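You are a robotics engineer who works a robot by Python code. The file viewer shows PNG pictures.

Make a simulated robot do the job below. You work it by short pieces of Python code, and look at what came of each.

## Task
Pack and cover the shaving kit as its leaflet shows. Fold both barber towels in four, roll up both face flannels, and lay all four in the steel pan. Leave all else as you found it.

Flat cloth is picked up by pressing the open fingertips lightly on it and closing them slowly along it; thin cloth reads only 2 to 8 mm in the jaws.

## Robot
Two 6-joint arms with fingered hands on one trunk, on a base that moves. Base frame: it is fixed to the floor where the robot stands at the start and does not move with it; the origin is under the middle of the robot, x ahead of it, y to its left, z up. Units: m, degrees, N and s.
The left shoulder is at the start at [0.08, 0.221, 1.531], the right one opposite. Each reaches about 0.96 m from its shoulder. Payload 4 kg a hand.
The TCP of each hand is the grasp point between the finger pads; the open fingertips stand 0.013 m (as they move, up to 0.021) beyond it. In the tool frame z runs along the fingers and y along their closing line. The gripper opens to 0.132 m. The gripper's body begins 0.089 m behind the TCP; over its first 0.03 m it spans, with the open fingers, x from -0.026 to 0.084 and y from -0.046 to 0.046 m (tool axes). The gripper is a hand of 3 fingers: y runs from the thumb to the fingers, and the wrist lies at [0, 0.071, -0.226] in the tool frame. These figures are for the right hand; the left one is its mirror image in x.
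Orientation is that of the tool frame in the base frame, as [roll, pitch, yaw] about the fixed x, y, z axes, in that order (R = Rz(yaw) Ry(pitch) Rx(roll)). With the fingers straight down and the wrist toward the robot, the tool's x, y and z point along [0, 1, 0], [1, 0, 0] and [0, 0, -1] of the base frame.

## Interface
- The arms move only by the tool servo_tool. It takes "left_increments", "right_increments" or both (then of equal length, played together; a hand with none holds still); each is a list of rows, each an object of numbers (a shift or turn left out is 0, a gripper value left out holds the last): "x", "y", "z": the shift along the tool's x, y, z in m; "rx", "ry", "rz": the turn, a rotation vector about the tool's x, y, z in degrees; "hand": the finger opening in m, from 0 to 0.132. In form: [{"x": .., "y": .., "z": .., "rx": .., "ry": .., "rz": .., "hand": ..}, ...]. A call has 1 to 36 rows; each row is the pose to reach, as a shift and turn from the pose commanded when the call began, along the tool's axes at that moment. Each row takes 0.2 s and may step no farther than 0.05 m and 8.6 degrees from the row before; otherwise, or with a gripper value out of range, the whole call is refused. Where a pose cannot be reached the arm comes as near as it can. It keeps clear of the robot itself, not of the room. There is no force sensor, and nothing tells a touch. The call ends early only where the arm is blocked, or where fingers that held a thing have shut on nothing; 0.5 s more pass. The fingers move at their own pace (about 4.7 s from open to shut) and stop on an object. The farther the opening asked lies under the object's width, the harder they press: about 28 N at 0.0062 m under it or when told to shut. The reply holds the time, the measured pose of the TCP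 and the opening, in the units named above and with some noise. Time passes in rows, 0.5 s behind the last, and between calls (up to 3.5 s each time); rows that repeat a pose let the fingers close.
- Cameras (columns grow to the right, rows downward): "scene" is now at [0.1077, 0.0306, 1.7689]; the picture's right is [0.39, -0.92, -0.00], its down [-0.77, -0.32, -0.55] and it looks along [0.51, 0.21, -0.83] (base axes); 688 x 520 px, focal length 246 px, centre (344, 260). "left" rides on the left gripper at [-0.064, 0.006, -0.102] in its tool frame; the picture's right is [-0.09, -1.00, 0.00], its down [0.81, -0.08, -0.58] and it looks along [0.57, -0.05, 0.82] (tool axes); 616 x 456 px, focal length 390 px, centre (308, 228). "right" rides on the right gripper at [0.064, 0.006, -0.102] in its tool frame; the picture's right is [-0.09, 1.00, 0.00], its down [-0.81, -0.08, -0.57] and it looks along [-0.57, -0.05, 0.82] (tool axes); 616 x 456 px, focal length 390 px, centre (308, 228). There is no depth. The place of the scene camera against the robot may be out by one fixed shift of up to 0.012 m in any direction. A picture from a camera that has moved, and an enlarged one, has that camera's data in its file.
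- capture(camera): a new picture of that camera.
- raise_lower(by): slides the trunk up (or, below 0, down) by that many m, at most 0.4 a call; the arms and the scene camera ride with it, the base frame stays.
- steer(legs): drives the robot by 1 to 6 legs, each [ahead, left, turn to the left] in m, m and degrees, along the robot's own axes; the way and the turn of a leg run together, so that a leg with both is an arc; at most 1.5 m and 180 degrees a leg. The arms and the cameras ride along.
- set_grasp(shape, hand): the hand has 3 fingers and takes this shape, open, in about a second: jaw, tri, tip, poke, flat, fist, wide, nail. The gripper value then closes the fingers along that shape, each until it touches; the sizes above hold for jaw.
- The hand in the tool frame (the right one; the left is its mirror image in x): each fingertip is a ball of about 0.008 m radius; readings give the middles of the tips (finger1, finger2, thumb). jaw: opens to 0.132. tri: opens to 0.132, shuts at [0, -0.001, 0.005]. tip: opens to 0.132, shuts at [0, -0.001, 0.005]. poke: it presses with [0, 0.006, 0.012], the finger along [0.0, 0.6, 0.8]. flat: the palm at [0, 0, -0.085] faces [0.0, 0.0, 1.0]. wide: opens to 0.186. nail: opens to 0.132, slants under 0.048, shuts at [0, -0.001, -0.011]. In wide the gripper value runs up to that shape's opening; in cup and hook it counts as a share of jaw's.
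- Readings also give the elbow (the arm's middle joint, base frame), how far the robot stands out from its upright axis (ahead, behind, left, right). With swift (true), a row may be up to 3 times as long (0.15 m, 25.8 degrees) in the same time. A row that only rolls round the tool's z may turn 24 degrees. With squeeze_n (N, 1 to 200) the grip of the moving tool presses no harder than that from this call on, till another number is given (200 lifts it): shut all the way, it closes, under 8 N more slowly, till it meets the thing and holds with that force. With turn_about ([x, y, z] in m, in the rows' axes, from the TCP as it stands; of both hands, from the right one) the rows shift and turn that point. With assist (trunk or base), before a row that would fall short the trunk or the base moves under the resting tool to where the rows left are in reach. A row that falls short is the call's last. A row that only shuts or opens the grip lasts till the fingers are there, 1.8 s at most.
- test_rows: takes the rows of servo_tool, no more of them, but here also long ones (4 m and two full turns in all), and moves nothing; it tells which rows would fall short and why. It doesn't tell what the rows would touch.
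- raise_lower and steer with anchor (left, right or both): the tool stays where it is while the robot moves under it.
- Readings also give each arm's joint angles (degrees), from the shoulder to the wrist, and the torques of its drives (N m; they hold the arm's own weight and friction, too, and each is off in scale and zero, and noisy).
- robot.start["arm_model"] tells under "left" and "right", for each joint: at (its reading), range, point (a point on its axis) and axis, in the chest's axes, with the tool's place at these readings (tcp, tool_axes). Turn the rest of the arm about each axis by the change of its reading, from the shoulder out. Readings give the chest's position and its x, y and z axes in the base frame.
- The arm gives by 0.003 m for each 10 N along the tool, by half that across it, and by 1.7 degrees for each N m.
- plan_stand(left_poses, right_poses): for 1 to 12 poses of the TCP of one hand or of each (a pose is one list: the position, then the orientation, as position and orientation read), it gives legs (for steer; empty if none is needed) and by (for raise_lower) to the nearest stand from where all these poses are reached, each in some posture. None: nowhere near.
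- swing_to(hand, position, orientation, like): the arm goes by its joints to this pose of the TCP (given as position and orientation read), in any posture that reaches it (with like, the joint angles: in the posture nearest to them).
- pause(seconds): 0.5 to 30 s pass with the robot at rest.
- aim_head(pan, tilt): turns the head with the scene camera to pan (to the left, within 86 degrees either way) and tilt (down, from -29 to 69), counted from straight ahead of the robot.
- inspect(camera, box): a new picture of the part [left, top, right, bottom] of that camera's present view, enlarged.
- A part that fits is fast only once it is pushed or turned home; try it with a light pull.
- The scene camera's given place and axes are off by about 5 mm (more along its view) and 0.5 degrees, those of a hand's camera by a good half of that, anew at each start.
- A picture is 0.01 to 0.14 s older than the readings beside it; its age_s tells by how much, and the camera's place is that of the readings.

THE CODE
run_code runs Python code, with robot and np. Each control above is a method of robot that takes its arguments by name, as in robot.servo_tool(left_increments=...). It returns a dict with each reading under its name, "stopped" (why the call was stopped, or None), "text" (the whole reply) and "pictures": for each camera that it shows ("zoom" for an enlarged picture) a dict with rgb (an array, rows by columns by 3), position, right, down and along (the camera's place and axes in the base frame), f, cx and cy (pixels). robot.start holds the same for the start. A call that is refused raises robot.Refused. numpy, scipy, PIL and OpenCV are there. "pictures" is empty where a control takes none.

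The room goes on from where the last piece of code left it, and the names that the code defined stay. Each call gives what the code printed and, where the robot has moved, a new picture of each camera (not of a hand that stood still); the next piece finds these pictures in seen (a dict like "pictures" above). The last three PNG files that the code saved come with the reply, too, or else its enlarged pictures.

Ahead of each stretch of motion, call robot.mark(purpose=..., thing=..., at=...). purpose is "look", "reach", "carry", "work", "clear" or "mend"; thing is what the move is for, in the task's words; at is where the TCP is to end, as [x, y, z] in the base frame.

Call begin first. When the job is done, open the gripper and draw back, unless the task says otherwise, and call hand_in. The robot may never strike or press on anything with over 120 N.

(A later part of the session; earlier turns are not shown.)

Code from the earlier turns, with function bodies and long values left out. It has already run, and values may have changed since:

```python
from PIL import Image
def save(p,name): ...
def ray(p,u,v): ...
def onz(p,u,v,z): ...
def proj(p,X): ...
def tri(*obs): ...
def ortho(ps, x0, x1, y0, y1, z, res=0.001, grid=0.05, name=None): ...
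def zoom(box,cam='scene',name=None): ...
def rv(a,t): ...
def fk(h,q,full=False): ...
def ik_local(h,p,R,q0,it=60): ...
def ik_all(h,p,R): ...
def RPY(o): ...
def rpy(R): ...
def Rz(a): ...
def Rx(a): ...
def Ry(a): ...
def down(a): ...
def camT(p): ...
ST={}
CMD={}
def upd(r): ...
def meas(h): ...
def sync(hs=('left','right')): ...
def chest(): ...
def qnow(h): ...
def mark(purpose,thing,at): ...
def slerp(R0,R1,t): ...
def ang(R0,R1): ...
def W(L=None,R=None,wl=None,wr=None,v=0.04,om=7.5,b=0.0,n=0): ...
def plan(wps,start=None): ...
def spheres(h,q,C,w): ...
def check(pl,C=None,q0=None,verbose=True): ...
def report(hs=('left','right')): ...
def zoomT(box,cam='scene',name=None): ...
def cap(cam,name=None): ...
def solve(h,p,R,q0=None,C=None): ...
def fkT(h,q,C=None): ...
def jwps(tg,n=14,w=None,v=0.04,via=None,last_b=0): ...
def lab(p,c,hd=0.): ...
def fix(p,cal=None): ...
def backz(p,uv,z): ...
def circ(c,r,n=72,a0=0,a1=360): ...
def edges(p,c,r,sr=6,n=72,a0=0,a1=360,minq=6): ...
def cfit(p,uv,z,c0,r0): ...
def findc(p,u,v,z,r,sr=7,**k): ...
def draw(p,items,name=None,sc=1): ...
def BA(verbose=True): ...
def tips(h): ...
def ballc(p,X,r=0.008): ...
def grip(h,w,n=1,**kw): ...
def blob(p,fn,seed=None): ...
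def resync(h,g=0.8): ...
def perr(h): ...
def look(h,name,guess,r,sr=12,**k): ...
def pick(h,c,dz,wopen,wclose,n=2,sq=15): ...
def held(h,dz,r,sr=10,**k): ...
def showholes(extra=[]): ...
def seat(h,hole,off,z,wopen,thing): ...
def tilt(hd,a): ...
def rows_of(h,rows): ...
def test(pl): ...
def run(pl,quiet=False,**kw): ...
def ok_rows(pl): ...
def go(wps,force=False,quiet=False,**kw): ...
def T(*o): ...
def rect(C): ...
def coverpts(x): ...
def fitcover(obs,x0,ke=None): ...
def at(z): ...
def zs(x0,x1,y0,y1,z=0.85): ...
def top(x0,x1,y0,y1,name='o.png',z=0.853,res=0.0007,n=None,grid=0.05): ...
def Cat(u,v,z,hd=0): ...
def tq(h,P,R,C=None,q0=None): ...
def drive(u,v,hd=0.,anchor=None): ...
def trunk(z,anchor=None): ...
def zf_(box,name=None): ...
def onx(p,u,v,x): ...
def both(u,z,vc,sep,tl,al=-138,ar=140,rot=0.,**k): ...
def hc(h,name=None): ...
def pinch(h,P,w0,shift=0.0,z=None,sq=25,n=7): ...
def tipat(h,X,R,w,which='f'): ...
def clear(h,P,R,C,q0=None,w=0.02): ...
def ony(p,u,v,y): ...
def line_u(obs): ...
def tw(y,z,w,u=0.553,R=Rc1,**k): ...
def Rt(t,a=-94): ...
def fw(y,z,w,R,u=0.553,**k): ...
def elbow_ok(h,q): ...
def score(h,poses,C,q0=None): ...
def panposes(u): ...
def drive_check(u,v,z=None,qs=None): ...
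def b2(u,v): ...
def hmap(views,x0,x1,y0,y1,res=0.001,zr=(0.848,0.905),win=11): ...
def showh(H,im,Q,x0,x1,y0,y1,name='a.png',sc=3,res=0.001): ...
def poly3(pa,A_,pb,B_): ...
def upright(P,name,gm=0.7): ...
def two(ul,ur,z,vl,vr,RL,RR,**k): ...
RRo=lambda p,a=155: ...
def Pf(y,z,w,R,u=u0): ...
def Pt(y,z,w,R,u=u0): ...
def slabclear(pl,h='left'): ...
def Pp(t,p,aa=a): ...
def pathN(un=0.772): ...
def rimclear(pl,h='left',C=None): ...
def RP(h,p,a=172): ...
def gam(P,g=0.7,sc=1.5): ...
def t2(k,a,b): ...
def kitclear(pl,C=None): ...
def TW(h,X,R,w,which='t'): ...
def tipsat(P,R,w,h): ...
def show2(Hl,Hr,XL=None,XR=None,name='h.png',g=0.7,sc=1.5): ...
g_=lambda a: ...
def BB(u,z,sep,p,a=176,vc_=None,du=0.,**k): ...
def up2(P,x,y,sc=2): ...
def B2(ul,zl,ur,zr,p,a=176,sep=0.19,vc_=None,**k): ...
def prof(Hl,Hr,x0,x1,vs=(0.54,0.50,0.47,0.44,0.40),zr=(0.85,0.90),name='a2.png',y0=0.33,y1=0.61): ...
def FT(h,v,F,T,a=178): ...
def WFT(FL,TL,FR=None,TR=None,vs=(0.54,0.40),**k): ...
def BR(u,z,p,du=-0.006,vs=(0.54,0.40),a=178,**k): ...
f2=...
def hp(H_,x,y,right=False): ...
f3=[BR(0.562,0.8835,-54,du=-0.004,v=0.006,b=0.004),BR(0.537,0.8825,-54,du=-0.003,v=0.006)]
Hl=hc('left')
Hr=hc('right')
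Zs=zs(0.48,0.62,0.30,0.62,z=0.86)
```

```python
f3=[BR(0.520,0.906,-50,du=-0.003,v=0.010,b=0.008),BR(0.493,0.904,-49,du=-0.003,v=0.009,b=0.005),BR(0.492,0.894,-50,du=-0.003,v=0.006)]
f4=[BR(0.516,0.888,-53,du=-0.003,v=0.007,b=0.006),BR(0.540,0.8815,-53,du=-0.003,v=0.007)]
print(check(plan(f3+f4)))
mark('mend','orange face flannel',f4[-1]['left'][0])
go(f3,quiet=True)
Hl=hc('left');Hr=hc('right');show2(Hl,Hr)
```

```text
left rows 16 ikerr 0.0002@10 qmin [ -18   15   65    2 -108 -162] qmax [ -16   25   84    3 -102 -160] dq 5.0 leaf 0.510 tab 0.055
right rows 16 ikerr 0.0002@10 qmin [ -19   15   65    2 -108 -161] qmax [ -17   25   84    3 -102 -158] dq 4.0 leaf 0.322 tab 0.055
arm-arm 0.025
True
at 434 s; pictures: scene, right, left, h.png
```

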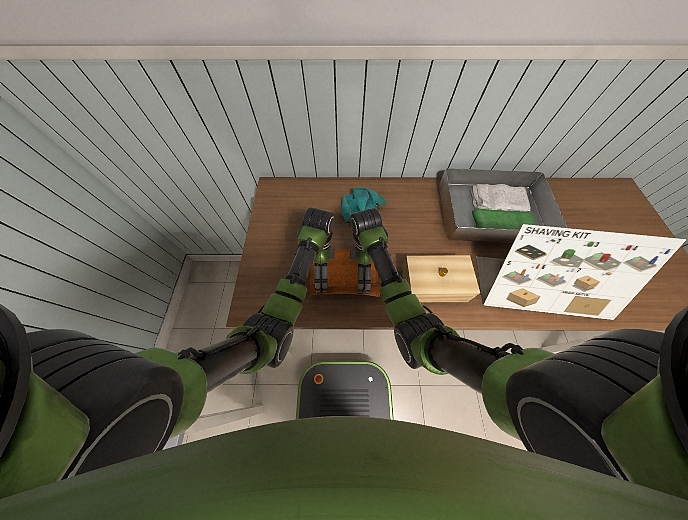

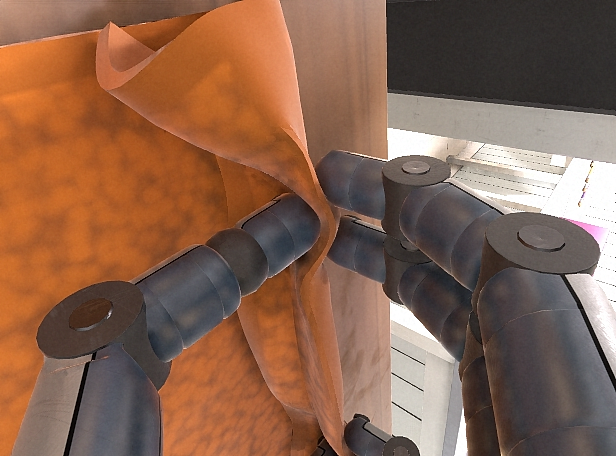

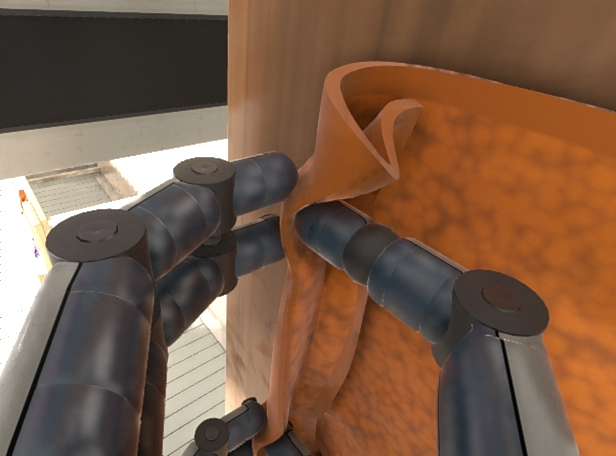

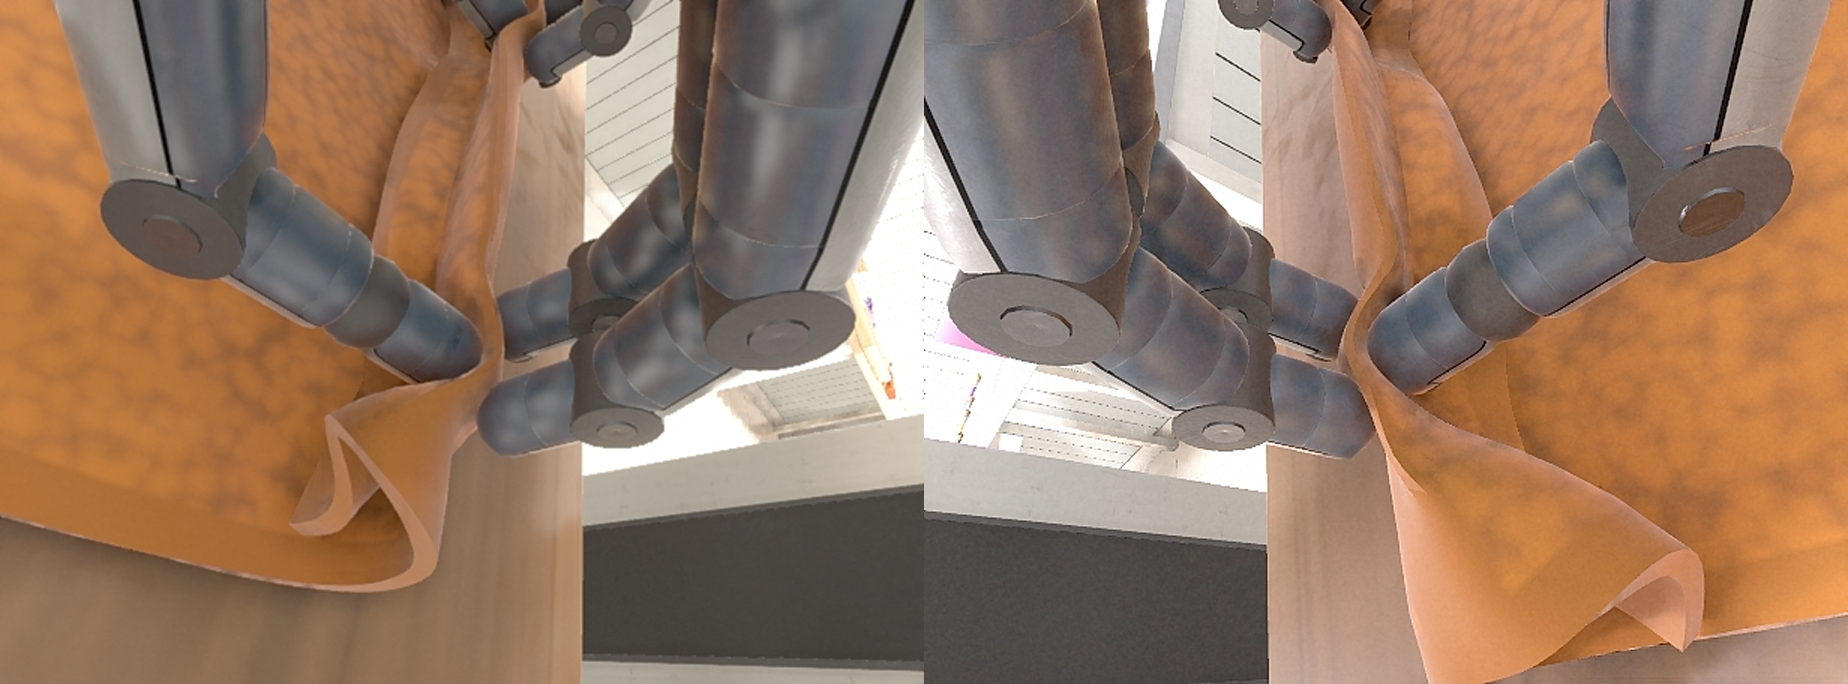

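```python
print('hem',poly3(Hl,[hp(Hl,x,y)[1:] for x,y in [(375,235),(385,175),(402,125),(425,85),(447,55)]],Hr,[hp(Hr,x,y,True)[1:] for x,y in [(1522,450),(1507,400),(1503,340),(1490,235),(1468,170),(1450,115),(1420,70),(1410,45)]]).round(3))
Zs=zs(0.48,0.62,0.30,0.62,z=0.86);Image.fromarray(gam(Zs,sc=2)).save('a1.png')
print(onz(*hp(Hl,292,526),0.86),onz(*hp(Hr,1683,650,True),0.86))
o1=ortho([Zs],0.44,0.70,0.32,0.62,0.856,res=0.0004,grid=0.02);Image.fromarray(g_(o1)).save('a2.png')
```

```text
hem [[0.488 0.467 0.836 0.   ]
 [0.496 0.453 0.848 0.002]
 [0.503 0.442 0.859 0.002]
 [0.507 0.433 0.869 0.   ]
 [0.5   0.403 0.868 0.   ]]
[0.5026 0.5753 0.86  ] [0.5108 0.3434 0.86  ]
at 434 s; pictures: a1.png, a2.png
```

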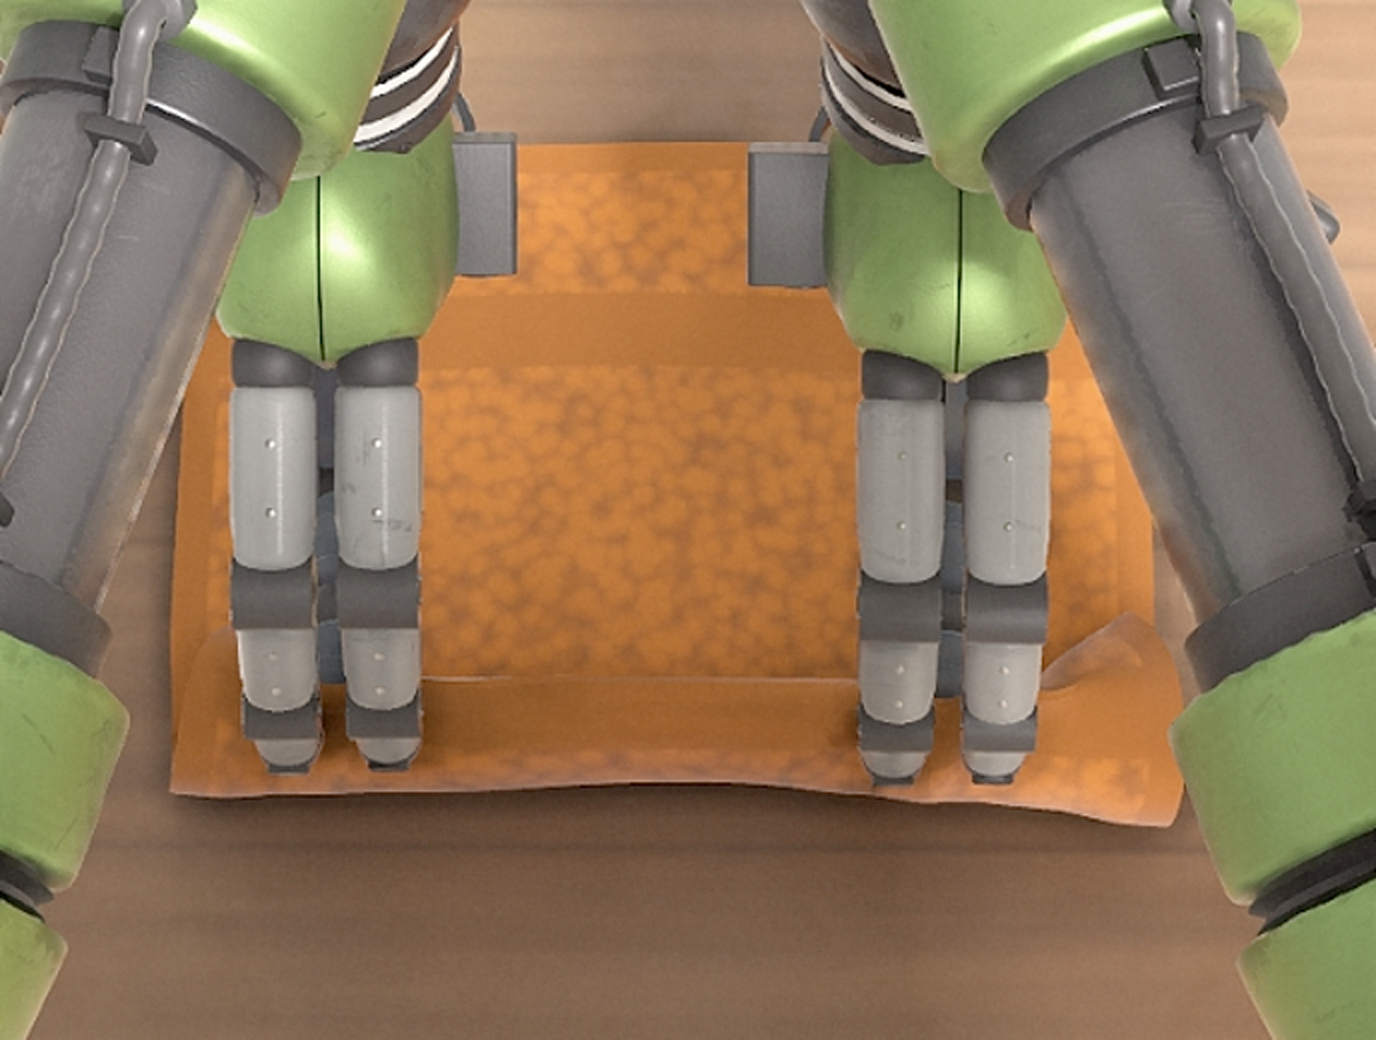

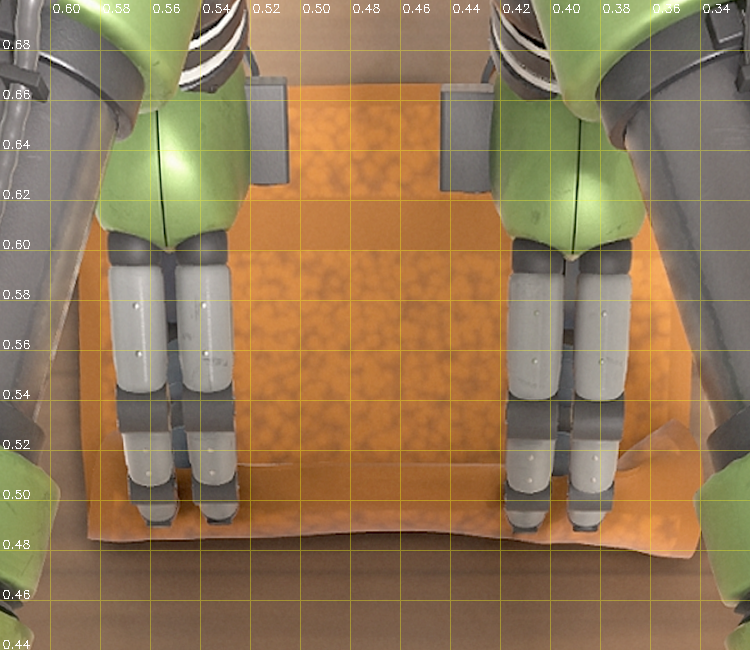

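```python
f4=[BR(0.522,0.8945,-52,du=-0.002,v=0.007,b=0.006),BR(0.544,0.8815,-53,du=-0.002,v=0.007)]
mark('work','orange face flannel',f4[-1]['left'][0])
go(f4,quiet=True);report()
Hl=hc('left');Hr=hc('right');show2(Hl,Hr)
Zs=zs(0.48,0.62,0.30,0.62,z=0.86)
o1=ortho([Zs],0.44,0.70,0.32,0.62,0.856,res=0.0004,grid=0.02);Image.fromarray(g_(o1)).save('a2.png')
```

```text
left p [0.5452 0.5401 0.8813] err mm [ 1.2  0.1 -0.2] deg 0.2 w 0.011 q [ -16   25   65    2 -102 -163]
right p [0.5422 0.4004 0.8821] err mm [0.2 0.4 0.6] deg 0.1 w 0.0112 q [ -17   25   65    2 -102 -161]
at 436 s; pictures: scene, right, left, h.png, a2.png
```

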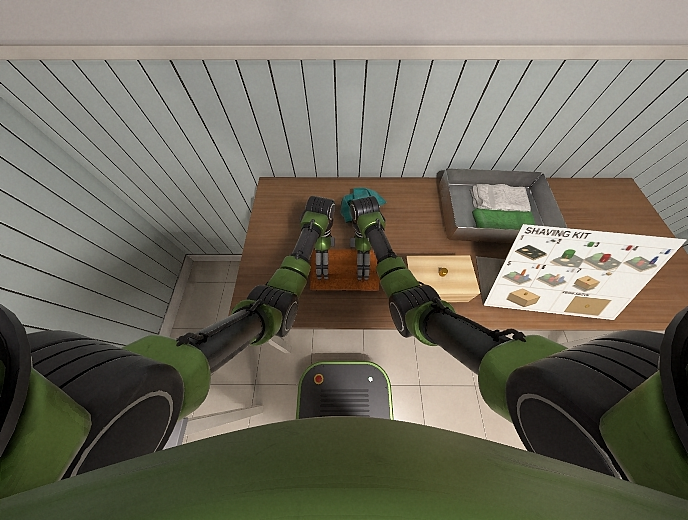

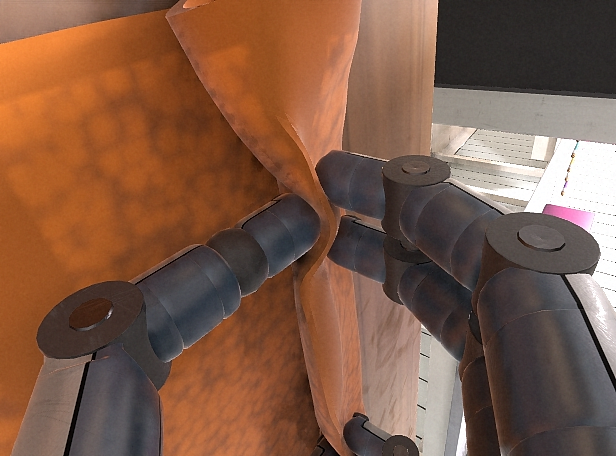

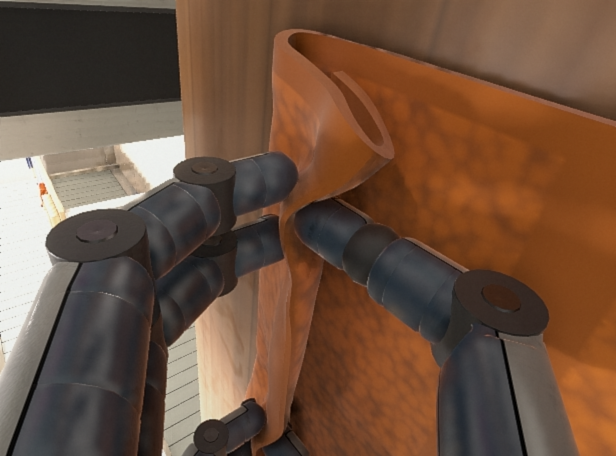

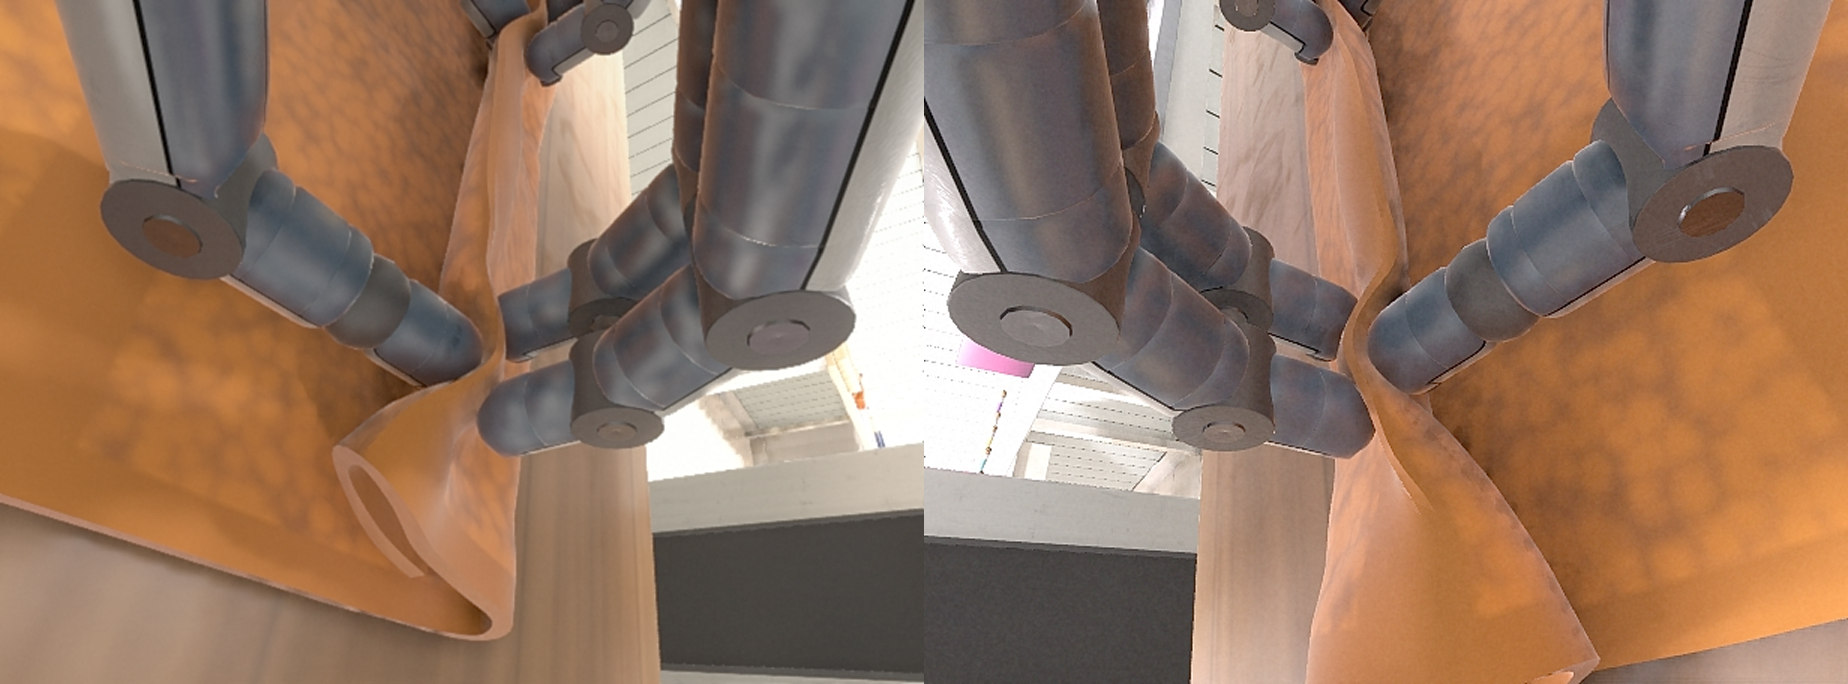

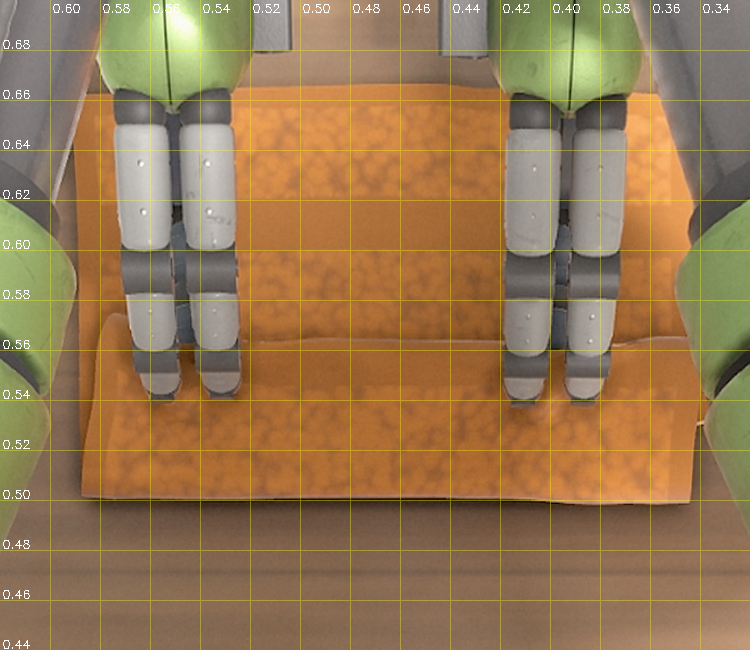

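```python
def tp(h):
    p,R=CMD[h];w=ST[h]['w'] if False else None
    T=tips(h);return (T[:2].mean(0)[[0,2]].round(4),T[2][[0,2]].round(4))
print(tp('left'),tp('right'))
def WT(T,p,w,du=-0.002,vs=(0.54,0.40),a=178,**k):
    "thumb tip at T=(u,z), pitch p, opening w, both hands"
    RL_,RR_=RP('left',p,a),RP('right',p,a)
    return W(L=(tipat('left',[T[0],vs[0],T[1]],RL_,w,'t'),RL_),R=(tipat('right',[T[0]+du,vs[1],T[1]],RR_,w,'t'),RR_),wl=w,wr=w,**k)
rel=[WT((0.550,0.8665),-52,0.026,n=4),WT((0.568,0.868),-48,0.03,v=0.008,b=0.006),WT((0.565,0.898),-25,0.032,v=0.014,b=0.012),WT((0.532,0.897),12,0.032,v=0.014)]
pl=plan(rel);print(kitclear(pl))
for p,R,w in pl['left']: print(tipsat(p,R,w,'left')[[0,2]][:,[0,2]].round(3).ravel(),end=' | ')
mark('clear','orange face flannel',rel[-1]['left'][0])
go(rel)
Hl=hc('left');Hr=hc('right');show2(Hl,Hr)
prof(Hl,Hr,0.48,0.60)
```

```text
(array([0.5356, 0.8866]), array([0.5496, 0.876 ])) (array([0.533 , 0.8873]), array([0.5464, 0.8775]))
0.054
[0.533 0.888 0.547 0.871] | [0.53  0.892 0.548 0.87 ] | [0.527 0.895 0.549 0.868] | [0.524 0.899 0.55  0.866] | [0.53  0.9   0.559 0.867] | [0.534 0.902 0.566 0.87 ] | [0.531 0.907 0.567 0.878] | [0.526 0.912 0.566 0.888] | [0.521 0.915 0.564 0.895] | [0.514 0.911 0.559 0.898] | [0.506 0.905 0.553 0.897] | [0.499 0.899 0.546 0.897] | [0.492 0.892 0.539 0.897] | [0.486 0.886 0.532 0.897] | left rows 14 ikerr 0.0001@4 qmin [ -33  -17   64  -31 -103 -162] qmax [ -16   25  119    2  -59 -139] dq 10.0 leaf 0.510 tab 0.056
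right rows 14 ikerr 0.0001@4 qmin [ -36  -16   64  -33 -103 -161] qmax [ -17   25  118    3  -61 -137] dq 10.0 leaf 0.322 tab 0.056
arm-arm 0.024
left p [0.5084 0.5388 0.8956] err mm [ 0.7 -0.4 -0.3] deg 0.2 w 0.031 q [ -34  -17  118  -32  -59 -139]
right p [0.5059 0.4008 0.8966] err mm [0.2 0.  0.7] deg 0.4 w 0.0312 q [ -36  -16  118  -33  -61 -137]
u     0.490 0.496 0.502 0.508 0.514 0.520 0.526 0.532 0.538 0.544 0.550 0.556 0.562 0.568 0.574 0.580 0.586 0.592
0.540 0.890 0.895 0.859 0.874 0.875 0.895 0.893 0.892 0.880 0.873 0.861 0.898 0.897 0.888 0.855 0.855 0.855 0.855
0.500 0.879 0.880 0.868 0.870 0.870 0.890 0.890 0.886   -     -   0.872 0.889 0.894 0.894   -     -     -     -  
0.470 0.872 0.864 0.865 0.868 0.869 0.869 0.869 0.881 0.879 0.869 0.859 0.854 0.862 0.860 0.882   -   0.852 0.876
0.440 0.895 0.893 0.858   -   0.889 0.900 0.887 0.882   -     -   0.850 0.899 0.900   -     -   0.861   -   0.877
0.400 0.882 0.871 0.878 0.879 0.898 0.895 0.895 0.881 0.884   -   0.884 0.869 0.855 0.855 0.855 0.855 0.855 0.855
at 440 s; pictures: scene, right, left, h.png, a2.png
```

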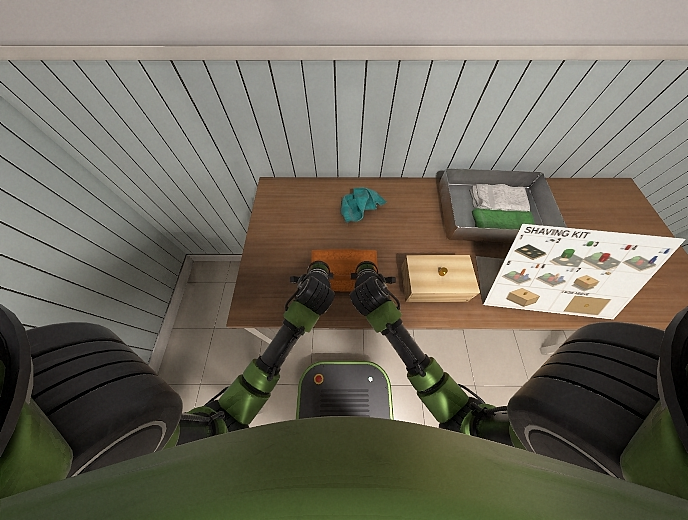

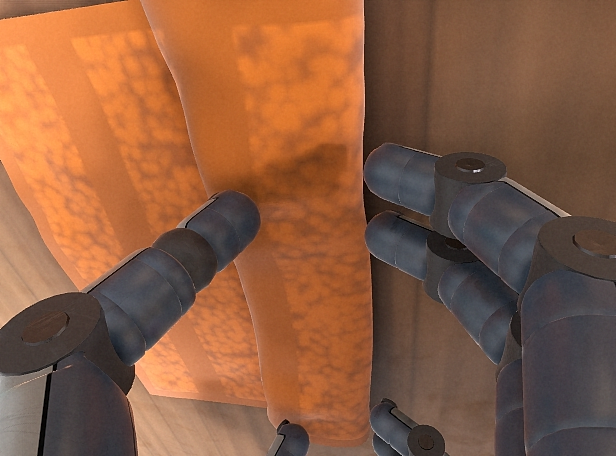

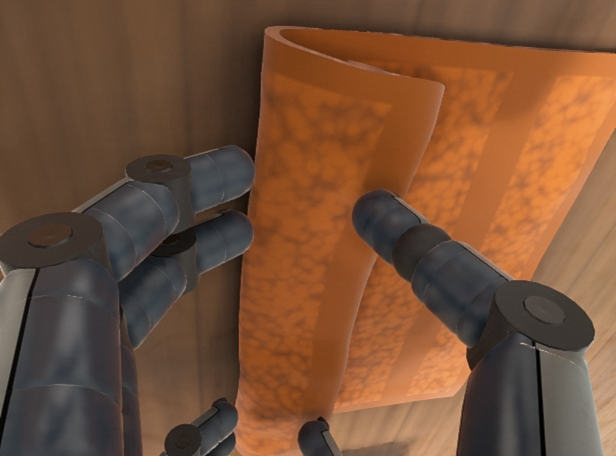

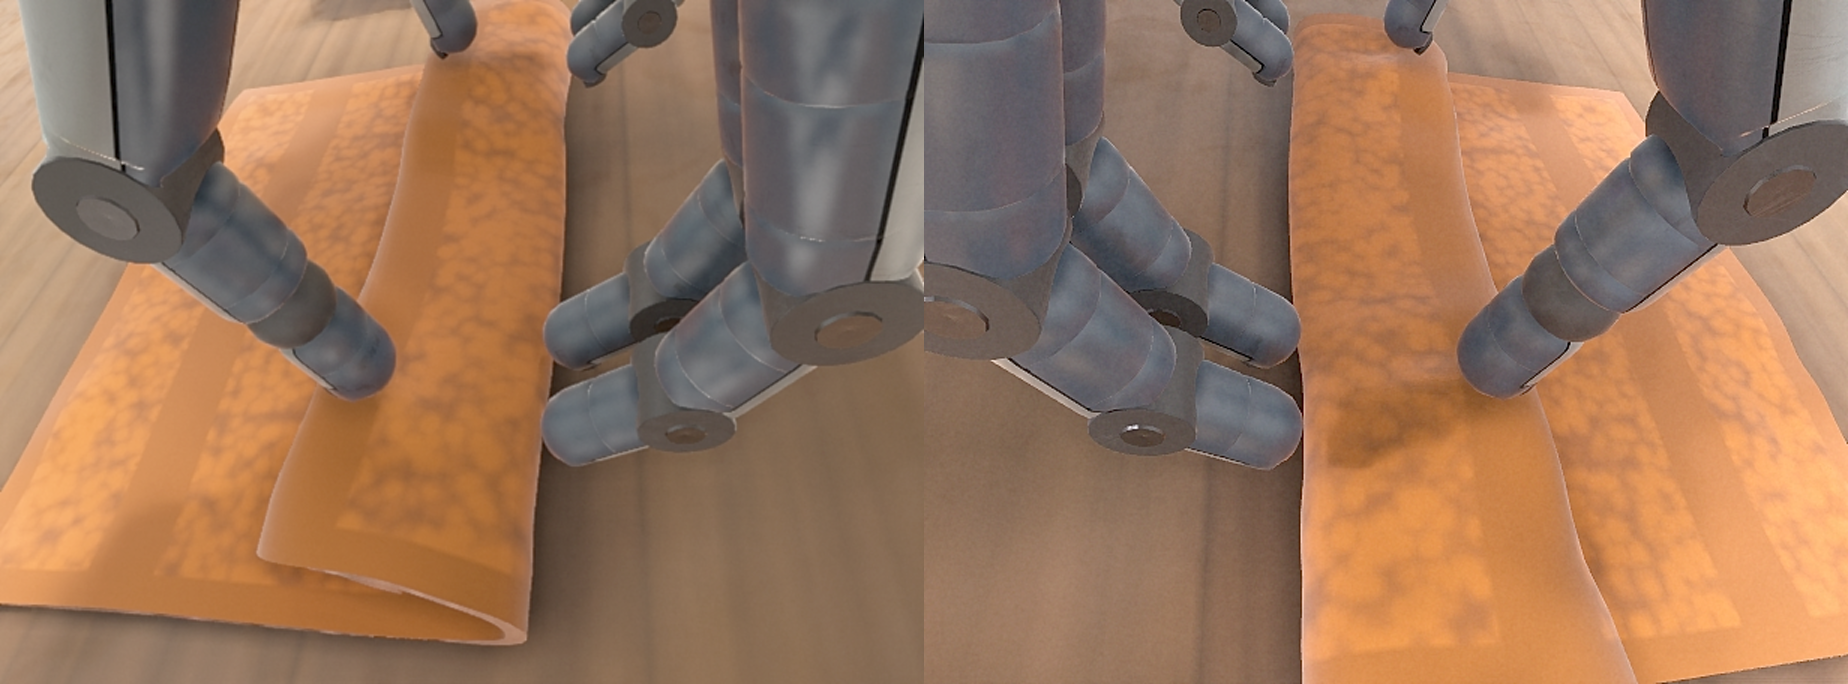

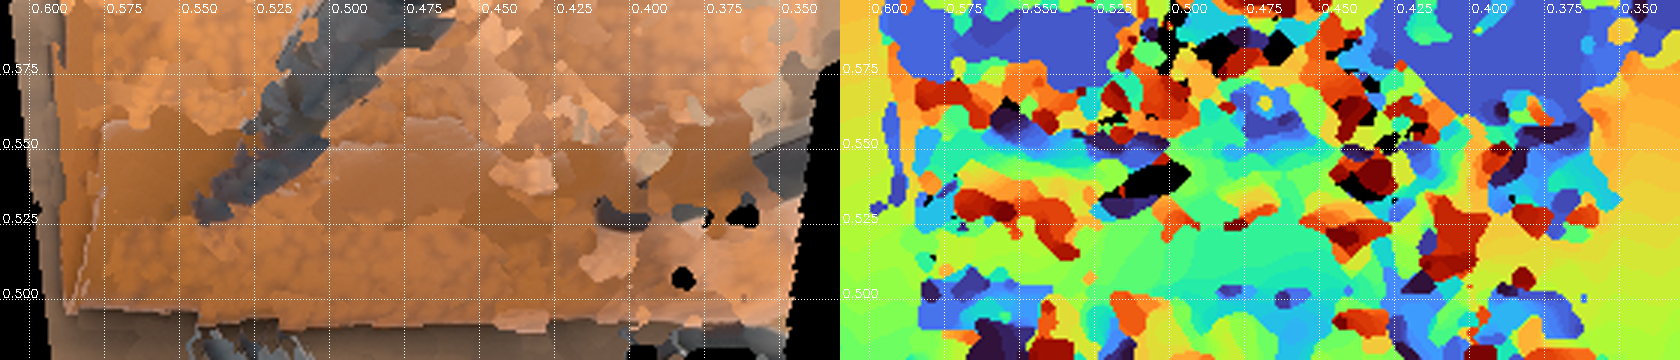

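```python
w1=[WFT((0.483,0.866),(0.527,0.877),(0.481,0.866),(0.525,0.877),v=0.011),WFT((0.484,0.8594),(0.527,0.8685),(0.482,0.8594),(0.525,0.8688),v=0.005)]
w2=[WFT((0.496,0.8602),(0.522,0.8680),(0.494,0.8602),(0.520,0.8683),n=5),W(wl=0.0,wr=0.0,n=3)]
mark('reach','orange face flannel',w1[-1]['left'][0])
go(w1,quiet=True);report()
go(w2,quiet=True,squeeze_n=25);report()
Hl=hc('left');Hr=hc('right');show2(Hl,Hr)
```

```text
left p [0.5044 0.5396 0.8688] err mm [-0.3 -0.4  0.4] deg 0.1 w 0.0283 q [ -33  -17  115  -32  -57 -137]
right p [0.5028 0.4002 0.8697] err mm [0.2 0.2 1.2] deg 0.3 w 0.029 q [ -36  -17  114  -34  -58 -134]
left p [0.5079 0.5397 0.8683] err mm [ 0.1 -0.3 -0.2] deg 0.2 w 0.0115 q [ -34  -18  114  -37  -53 -132]
right p [0.5059 0.4001 0.869 ] err mm [0.1 0.1 0.4] deg 0.4 w 0.012 q [ -37  -18  114  -39  -54 -130]
at 444 s; pictures: scene, right, left, h.png
```

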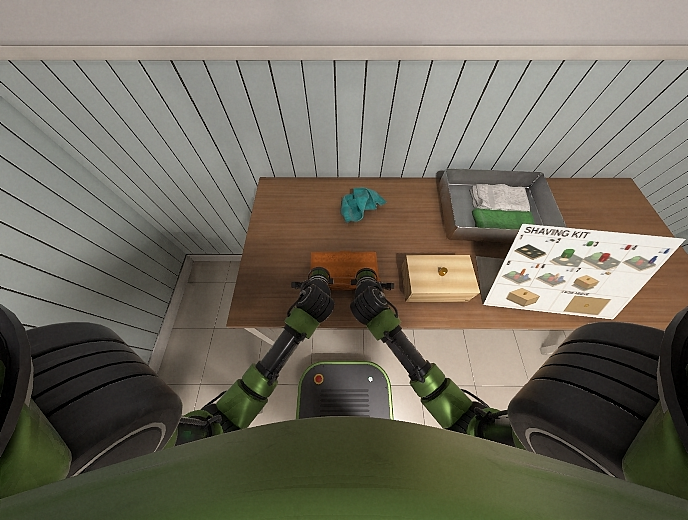

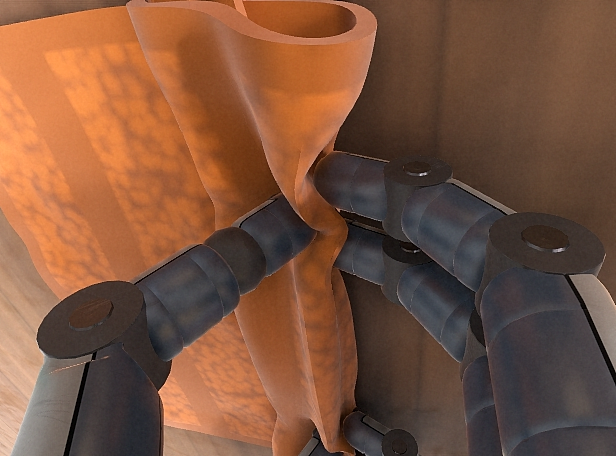

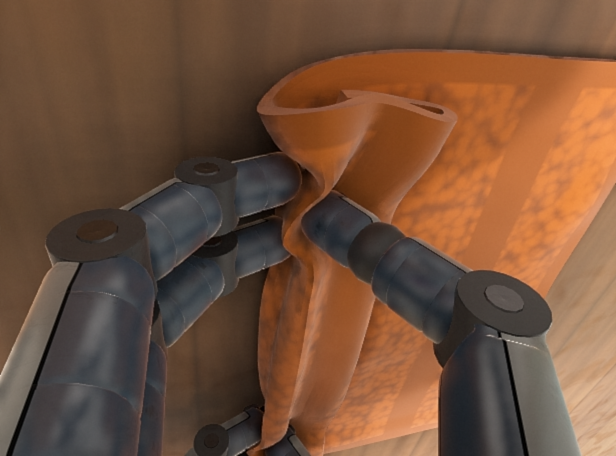

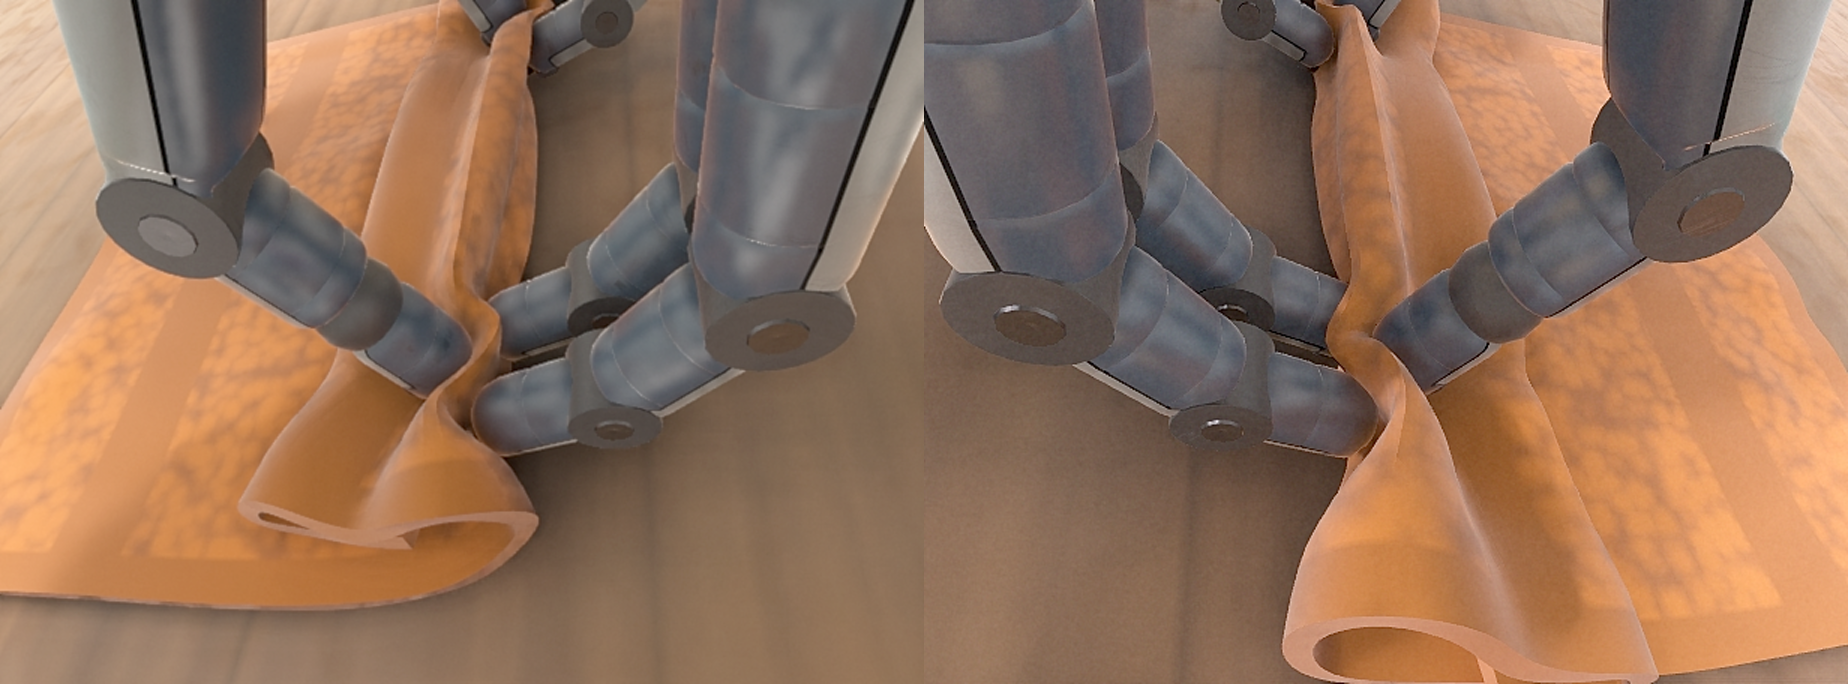

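```python
f=[BR(0.516,0.890,-8,du=-0.002,v=0.012,b=0.008),BR(0.533,0.906,-32,du=-0.002,v=0.010,b=0.008),BR(0.558,0.902,-47,du=-0.002,v=0.009,b=0.008),BR(0.582,0.886,-52,du=-0.002,v=0.008)]
mark('work','orange face flannel',f[-1]['left'][0])
go(f)
Hl=hc('left');Hr=hc('right');show2(Hl,Hr)
Zs=zs(0.48,0.68,0.30,0.62,z=0.86)
o1=ortho([Zs],0.48,0.70,0.32,0.62,0.856,res=0.0004,grid=0.02);Image.fromarray(g_(o1)).save('a2.png')
```

```text
left rows 13 ikerr 0.0002@0 qmin [ -31  -14   53  -27 -102 -164] qmax [ -15   33  114    2  -60 -142] dq 8.0 leaf 0.511 tab 0.061
right rows 13 ikerr 0.0002@0 qmin [ -33  -14   52  -29 -102 -162] qmax [ -16   33  114    2  -61 -139] dq 8.0 leaf 0.321 tab 0.061
arm-arm 0.025
left p [0.5827 0.5401 0.8854] err mm [ 0.7  0.1 -0.6] deg 0.3 w 0.0105 q [ -15   32   55    2  -98 -164]
right p [0.5806 0.4002 0.8856] err mm [ 0.6  0.2 -0.4] deg 0.2 w 0.0107 q [ -16   32   55    2  -98 -162]
at 448 s; pictures: scene, right, left, h.png, a2.png
```

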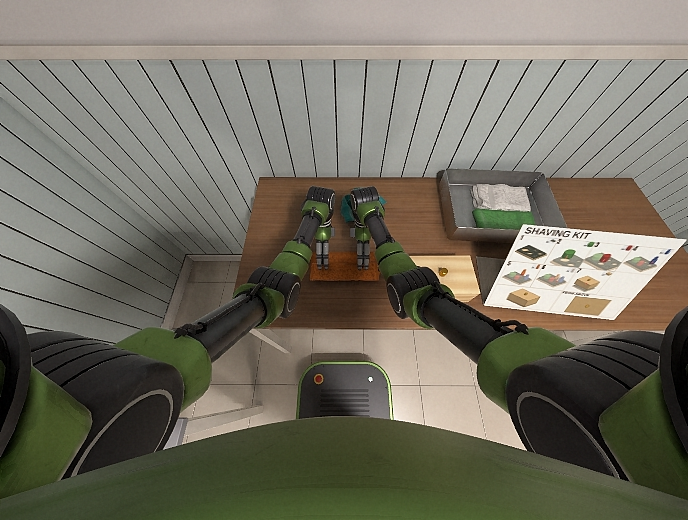

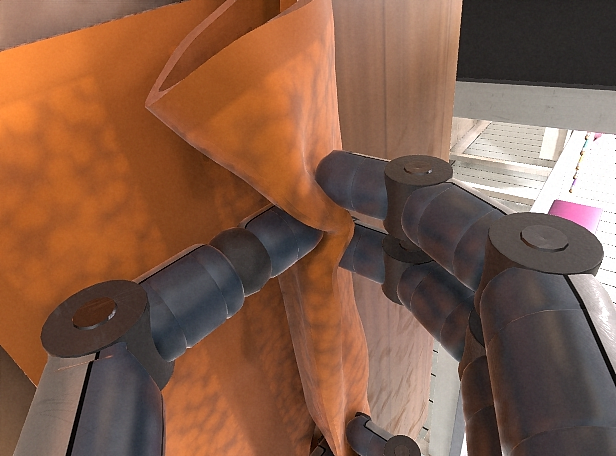

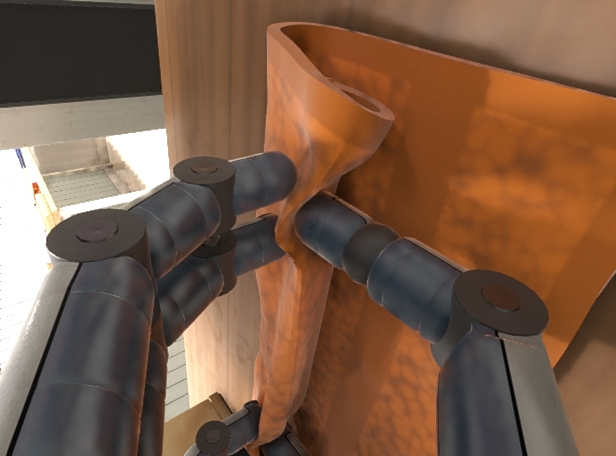

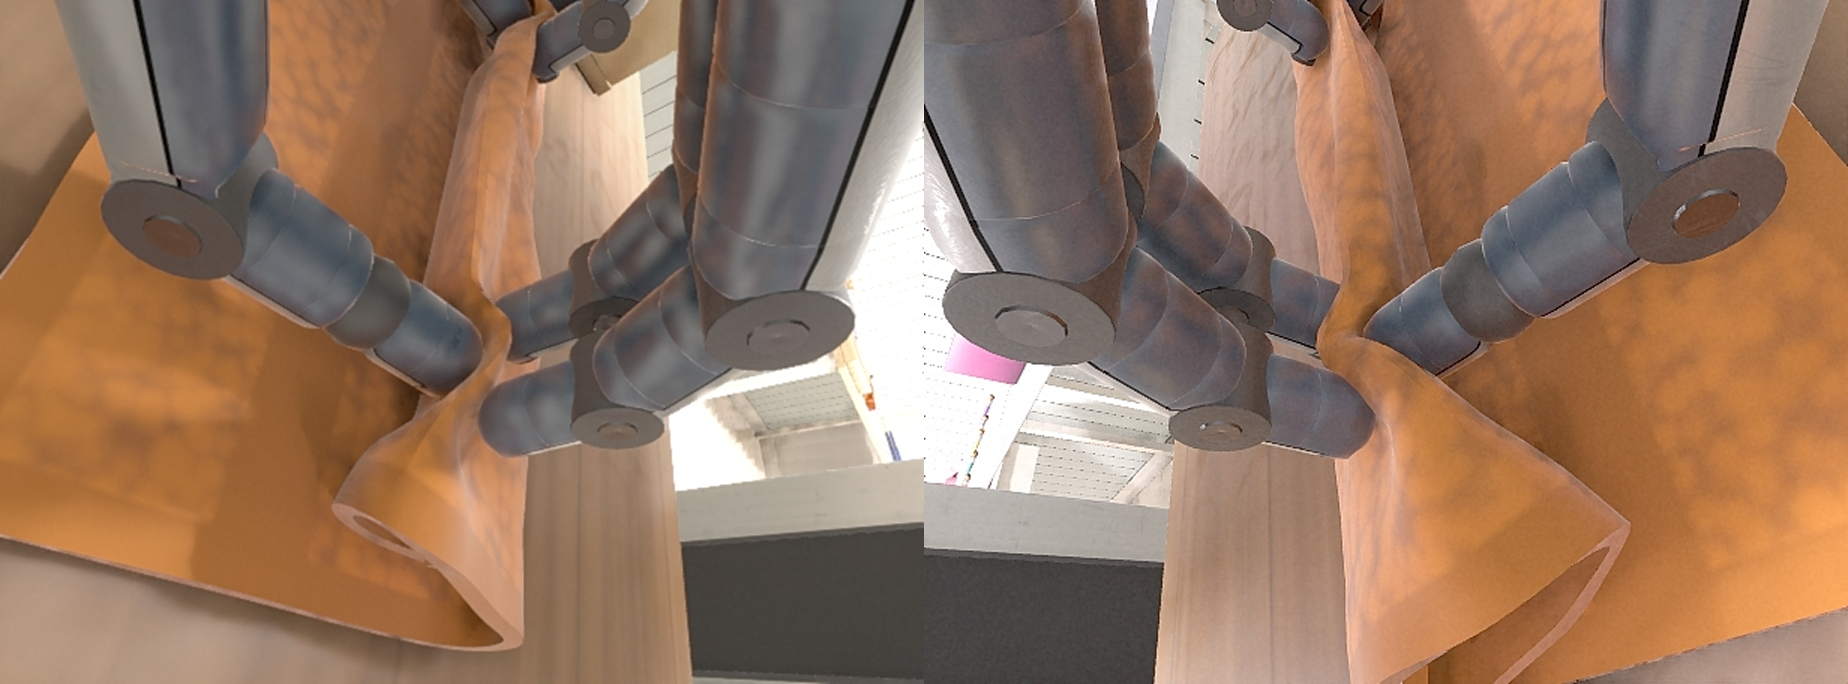

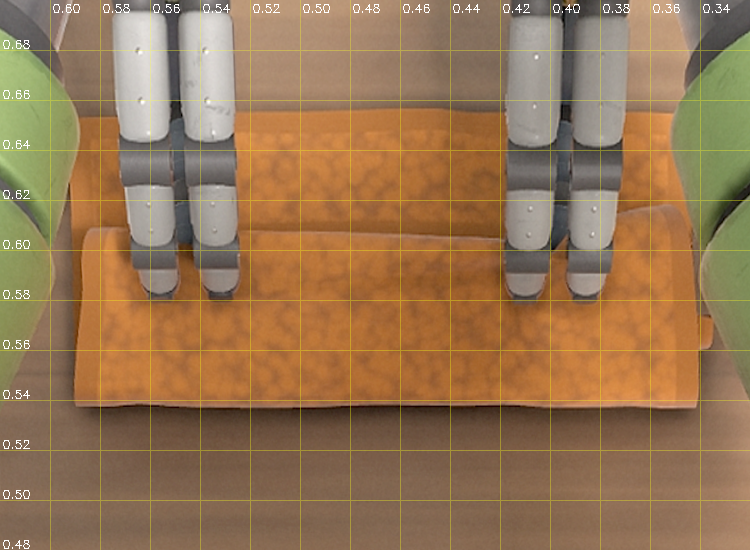

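```python
print(tp('left'),tp('right'))
rel=[WT((0.587,0.8695),-52,0.026,n=4),WT((0.608,0.871),-48,0.03,v=0.009,b=0.006),WT((0.606,0.903),-25,0.034,v=0.014,b=0.012),WT((0.570,0.903),13,0.034,v=0.014)]
pl=plan(rel);print(kitclear(pl))
mark('clear','orange face flannel',rel[-1]['left'][0])
go(rel)
Hl=hc('left');Hr=hc('right');show2(Hl,Hr)
prof(Hl,Hr,0.52,0.64)
Zs=zs(0.48,0.68,0.30,0.62,z=0.86)
o1=ortho([Zs],0.48,0.70,0.32,0.62,0.856,res=0.0004,grid=0.02);Image.fromarray(g_(o1)).save('a1.png')
```

```text
(array([0.5728, 0.8916]), array([0.5866, 0.8806])) (array([0.5713, 0.891 ]), array([0.5845, 0.8832]))
0.071
left rows 15 ikerr 0.0002@5 qmin [ -30  -12   54  -29  -99 -164] qmax [ -15   32  115    2  -58 -143] dq 11.0 leaf 0.511 tab 0.061
right rows 15 ikerr 0.0002@5 qmin [ -32  -12   54  -31  -99 -162] qmax [ -16   32  115    2  -59 -140] dq 11.0 leaf 0.321 tab 0.061
arm-arm 0.023
left p [0.5454 0.5392 0.9014] err mm [0.7 0.1 0.1] deg 0.1 w 0.0323 q [ -30  -12  115  -29  -58 -143]
right p [0.5432 0.4008 0.9012] err mm [ 0.5 -0.  -0.1] deg 0.3 w 0.0333 q [ -32  -12  115  -31  -59 -140]
u     0.530 0.536 0.542 0.548 0.554 0.560 0.566 0.572 0.578 0.584 0.590 0.596 0.602 0.608 0.614 0.620 0.626 0.632
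0.540 0.898 0.850 0.875 0.875 0.879 0.879 0.899 0.899 0.861 0.861 0.864 0.865 0.860 0.855 0.855 0.854 0.855 0.855
0.500 0.896   -   0.871 0.872 0.873 0.873 0.873 0.873 0.889 0.876 0.884 0.884   -     -     -     -   0.862 0.853
0.470 0.853 0.869 0.855 0.871 0.872 0.872 0.873 0.873 0.873 0.873 0.870 0.862 0.854 0.859 0.886   -   0.860 0.885
0.440 0.889 0.873 0.853 0.877 0.877 0.877 0.877   -     -     -   0.898   -     -     -     -   0.853   -     -  
0.400 0.862 0.878 0.879 0.854 0.886 0.886 0.900 0.887 0.854   -     -   0.859 0.900 0.899 0.891 0.855 0.855 0.855
at 451 s; pictures: scene, right, left, h.png, a2.png, a1.png
```

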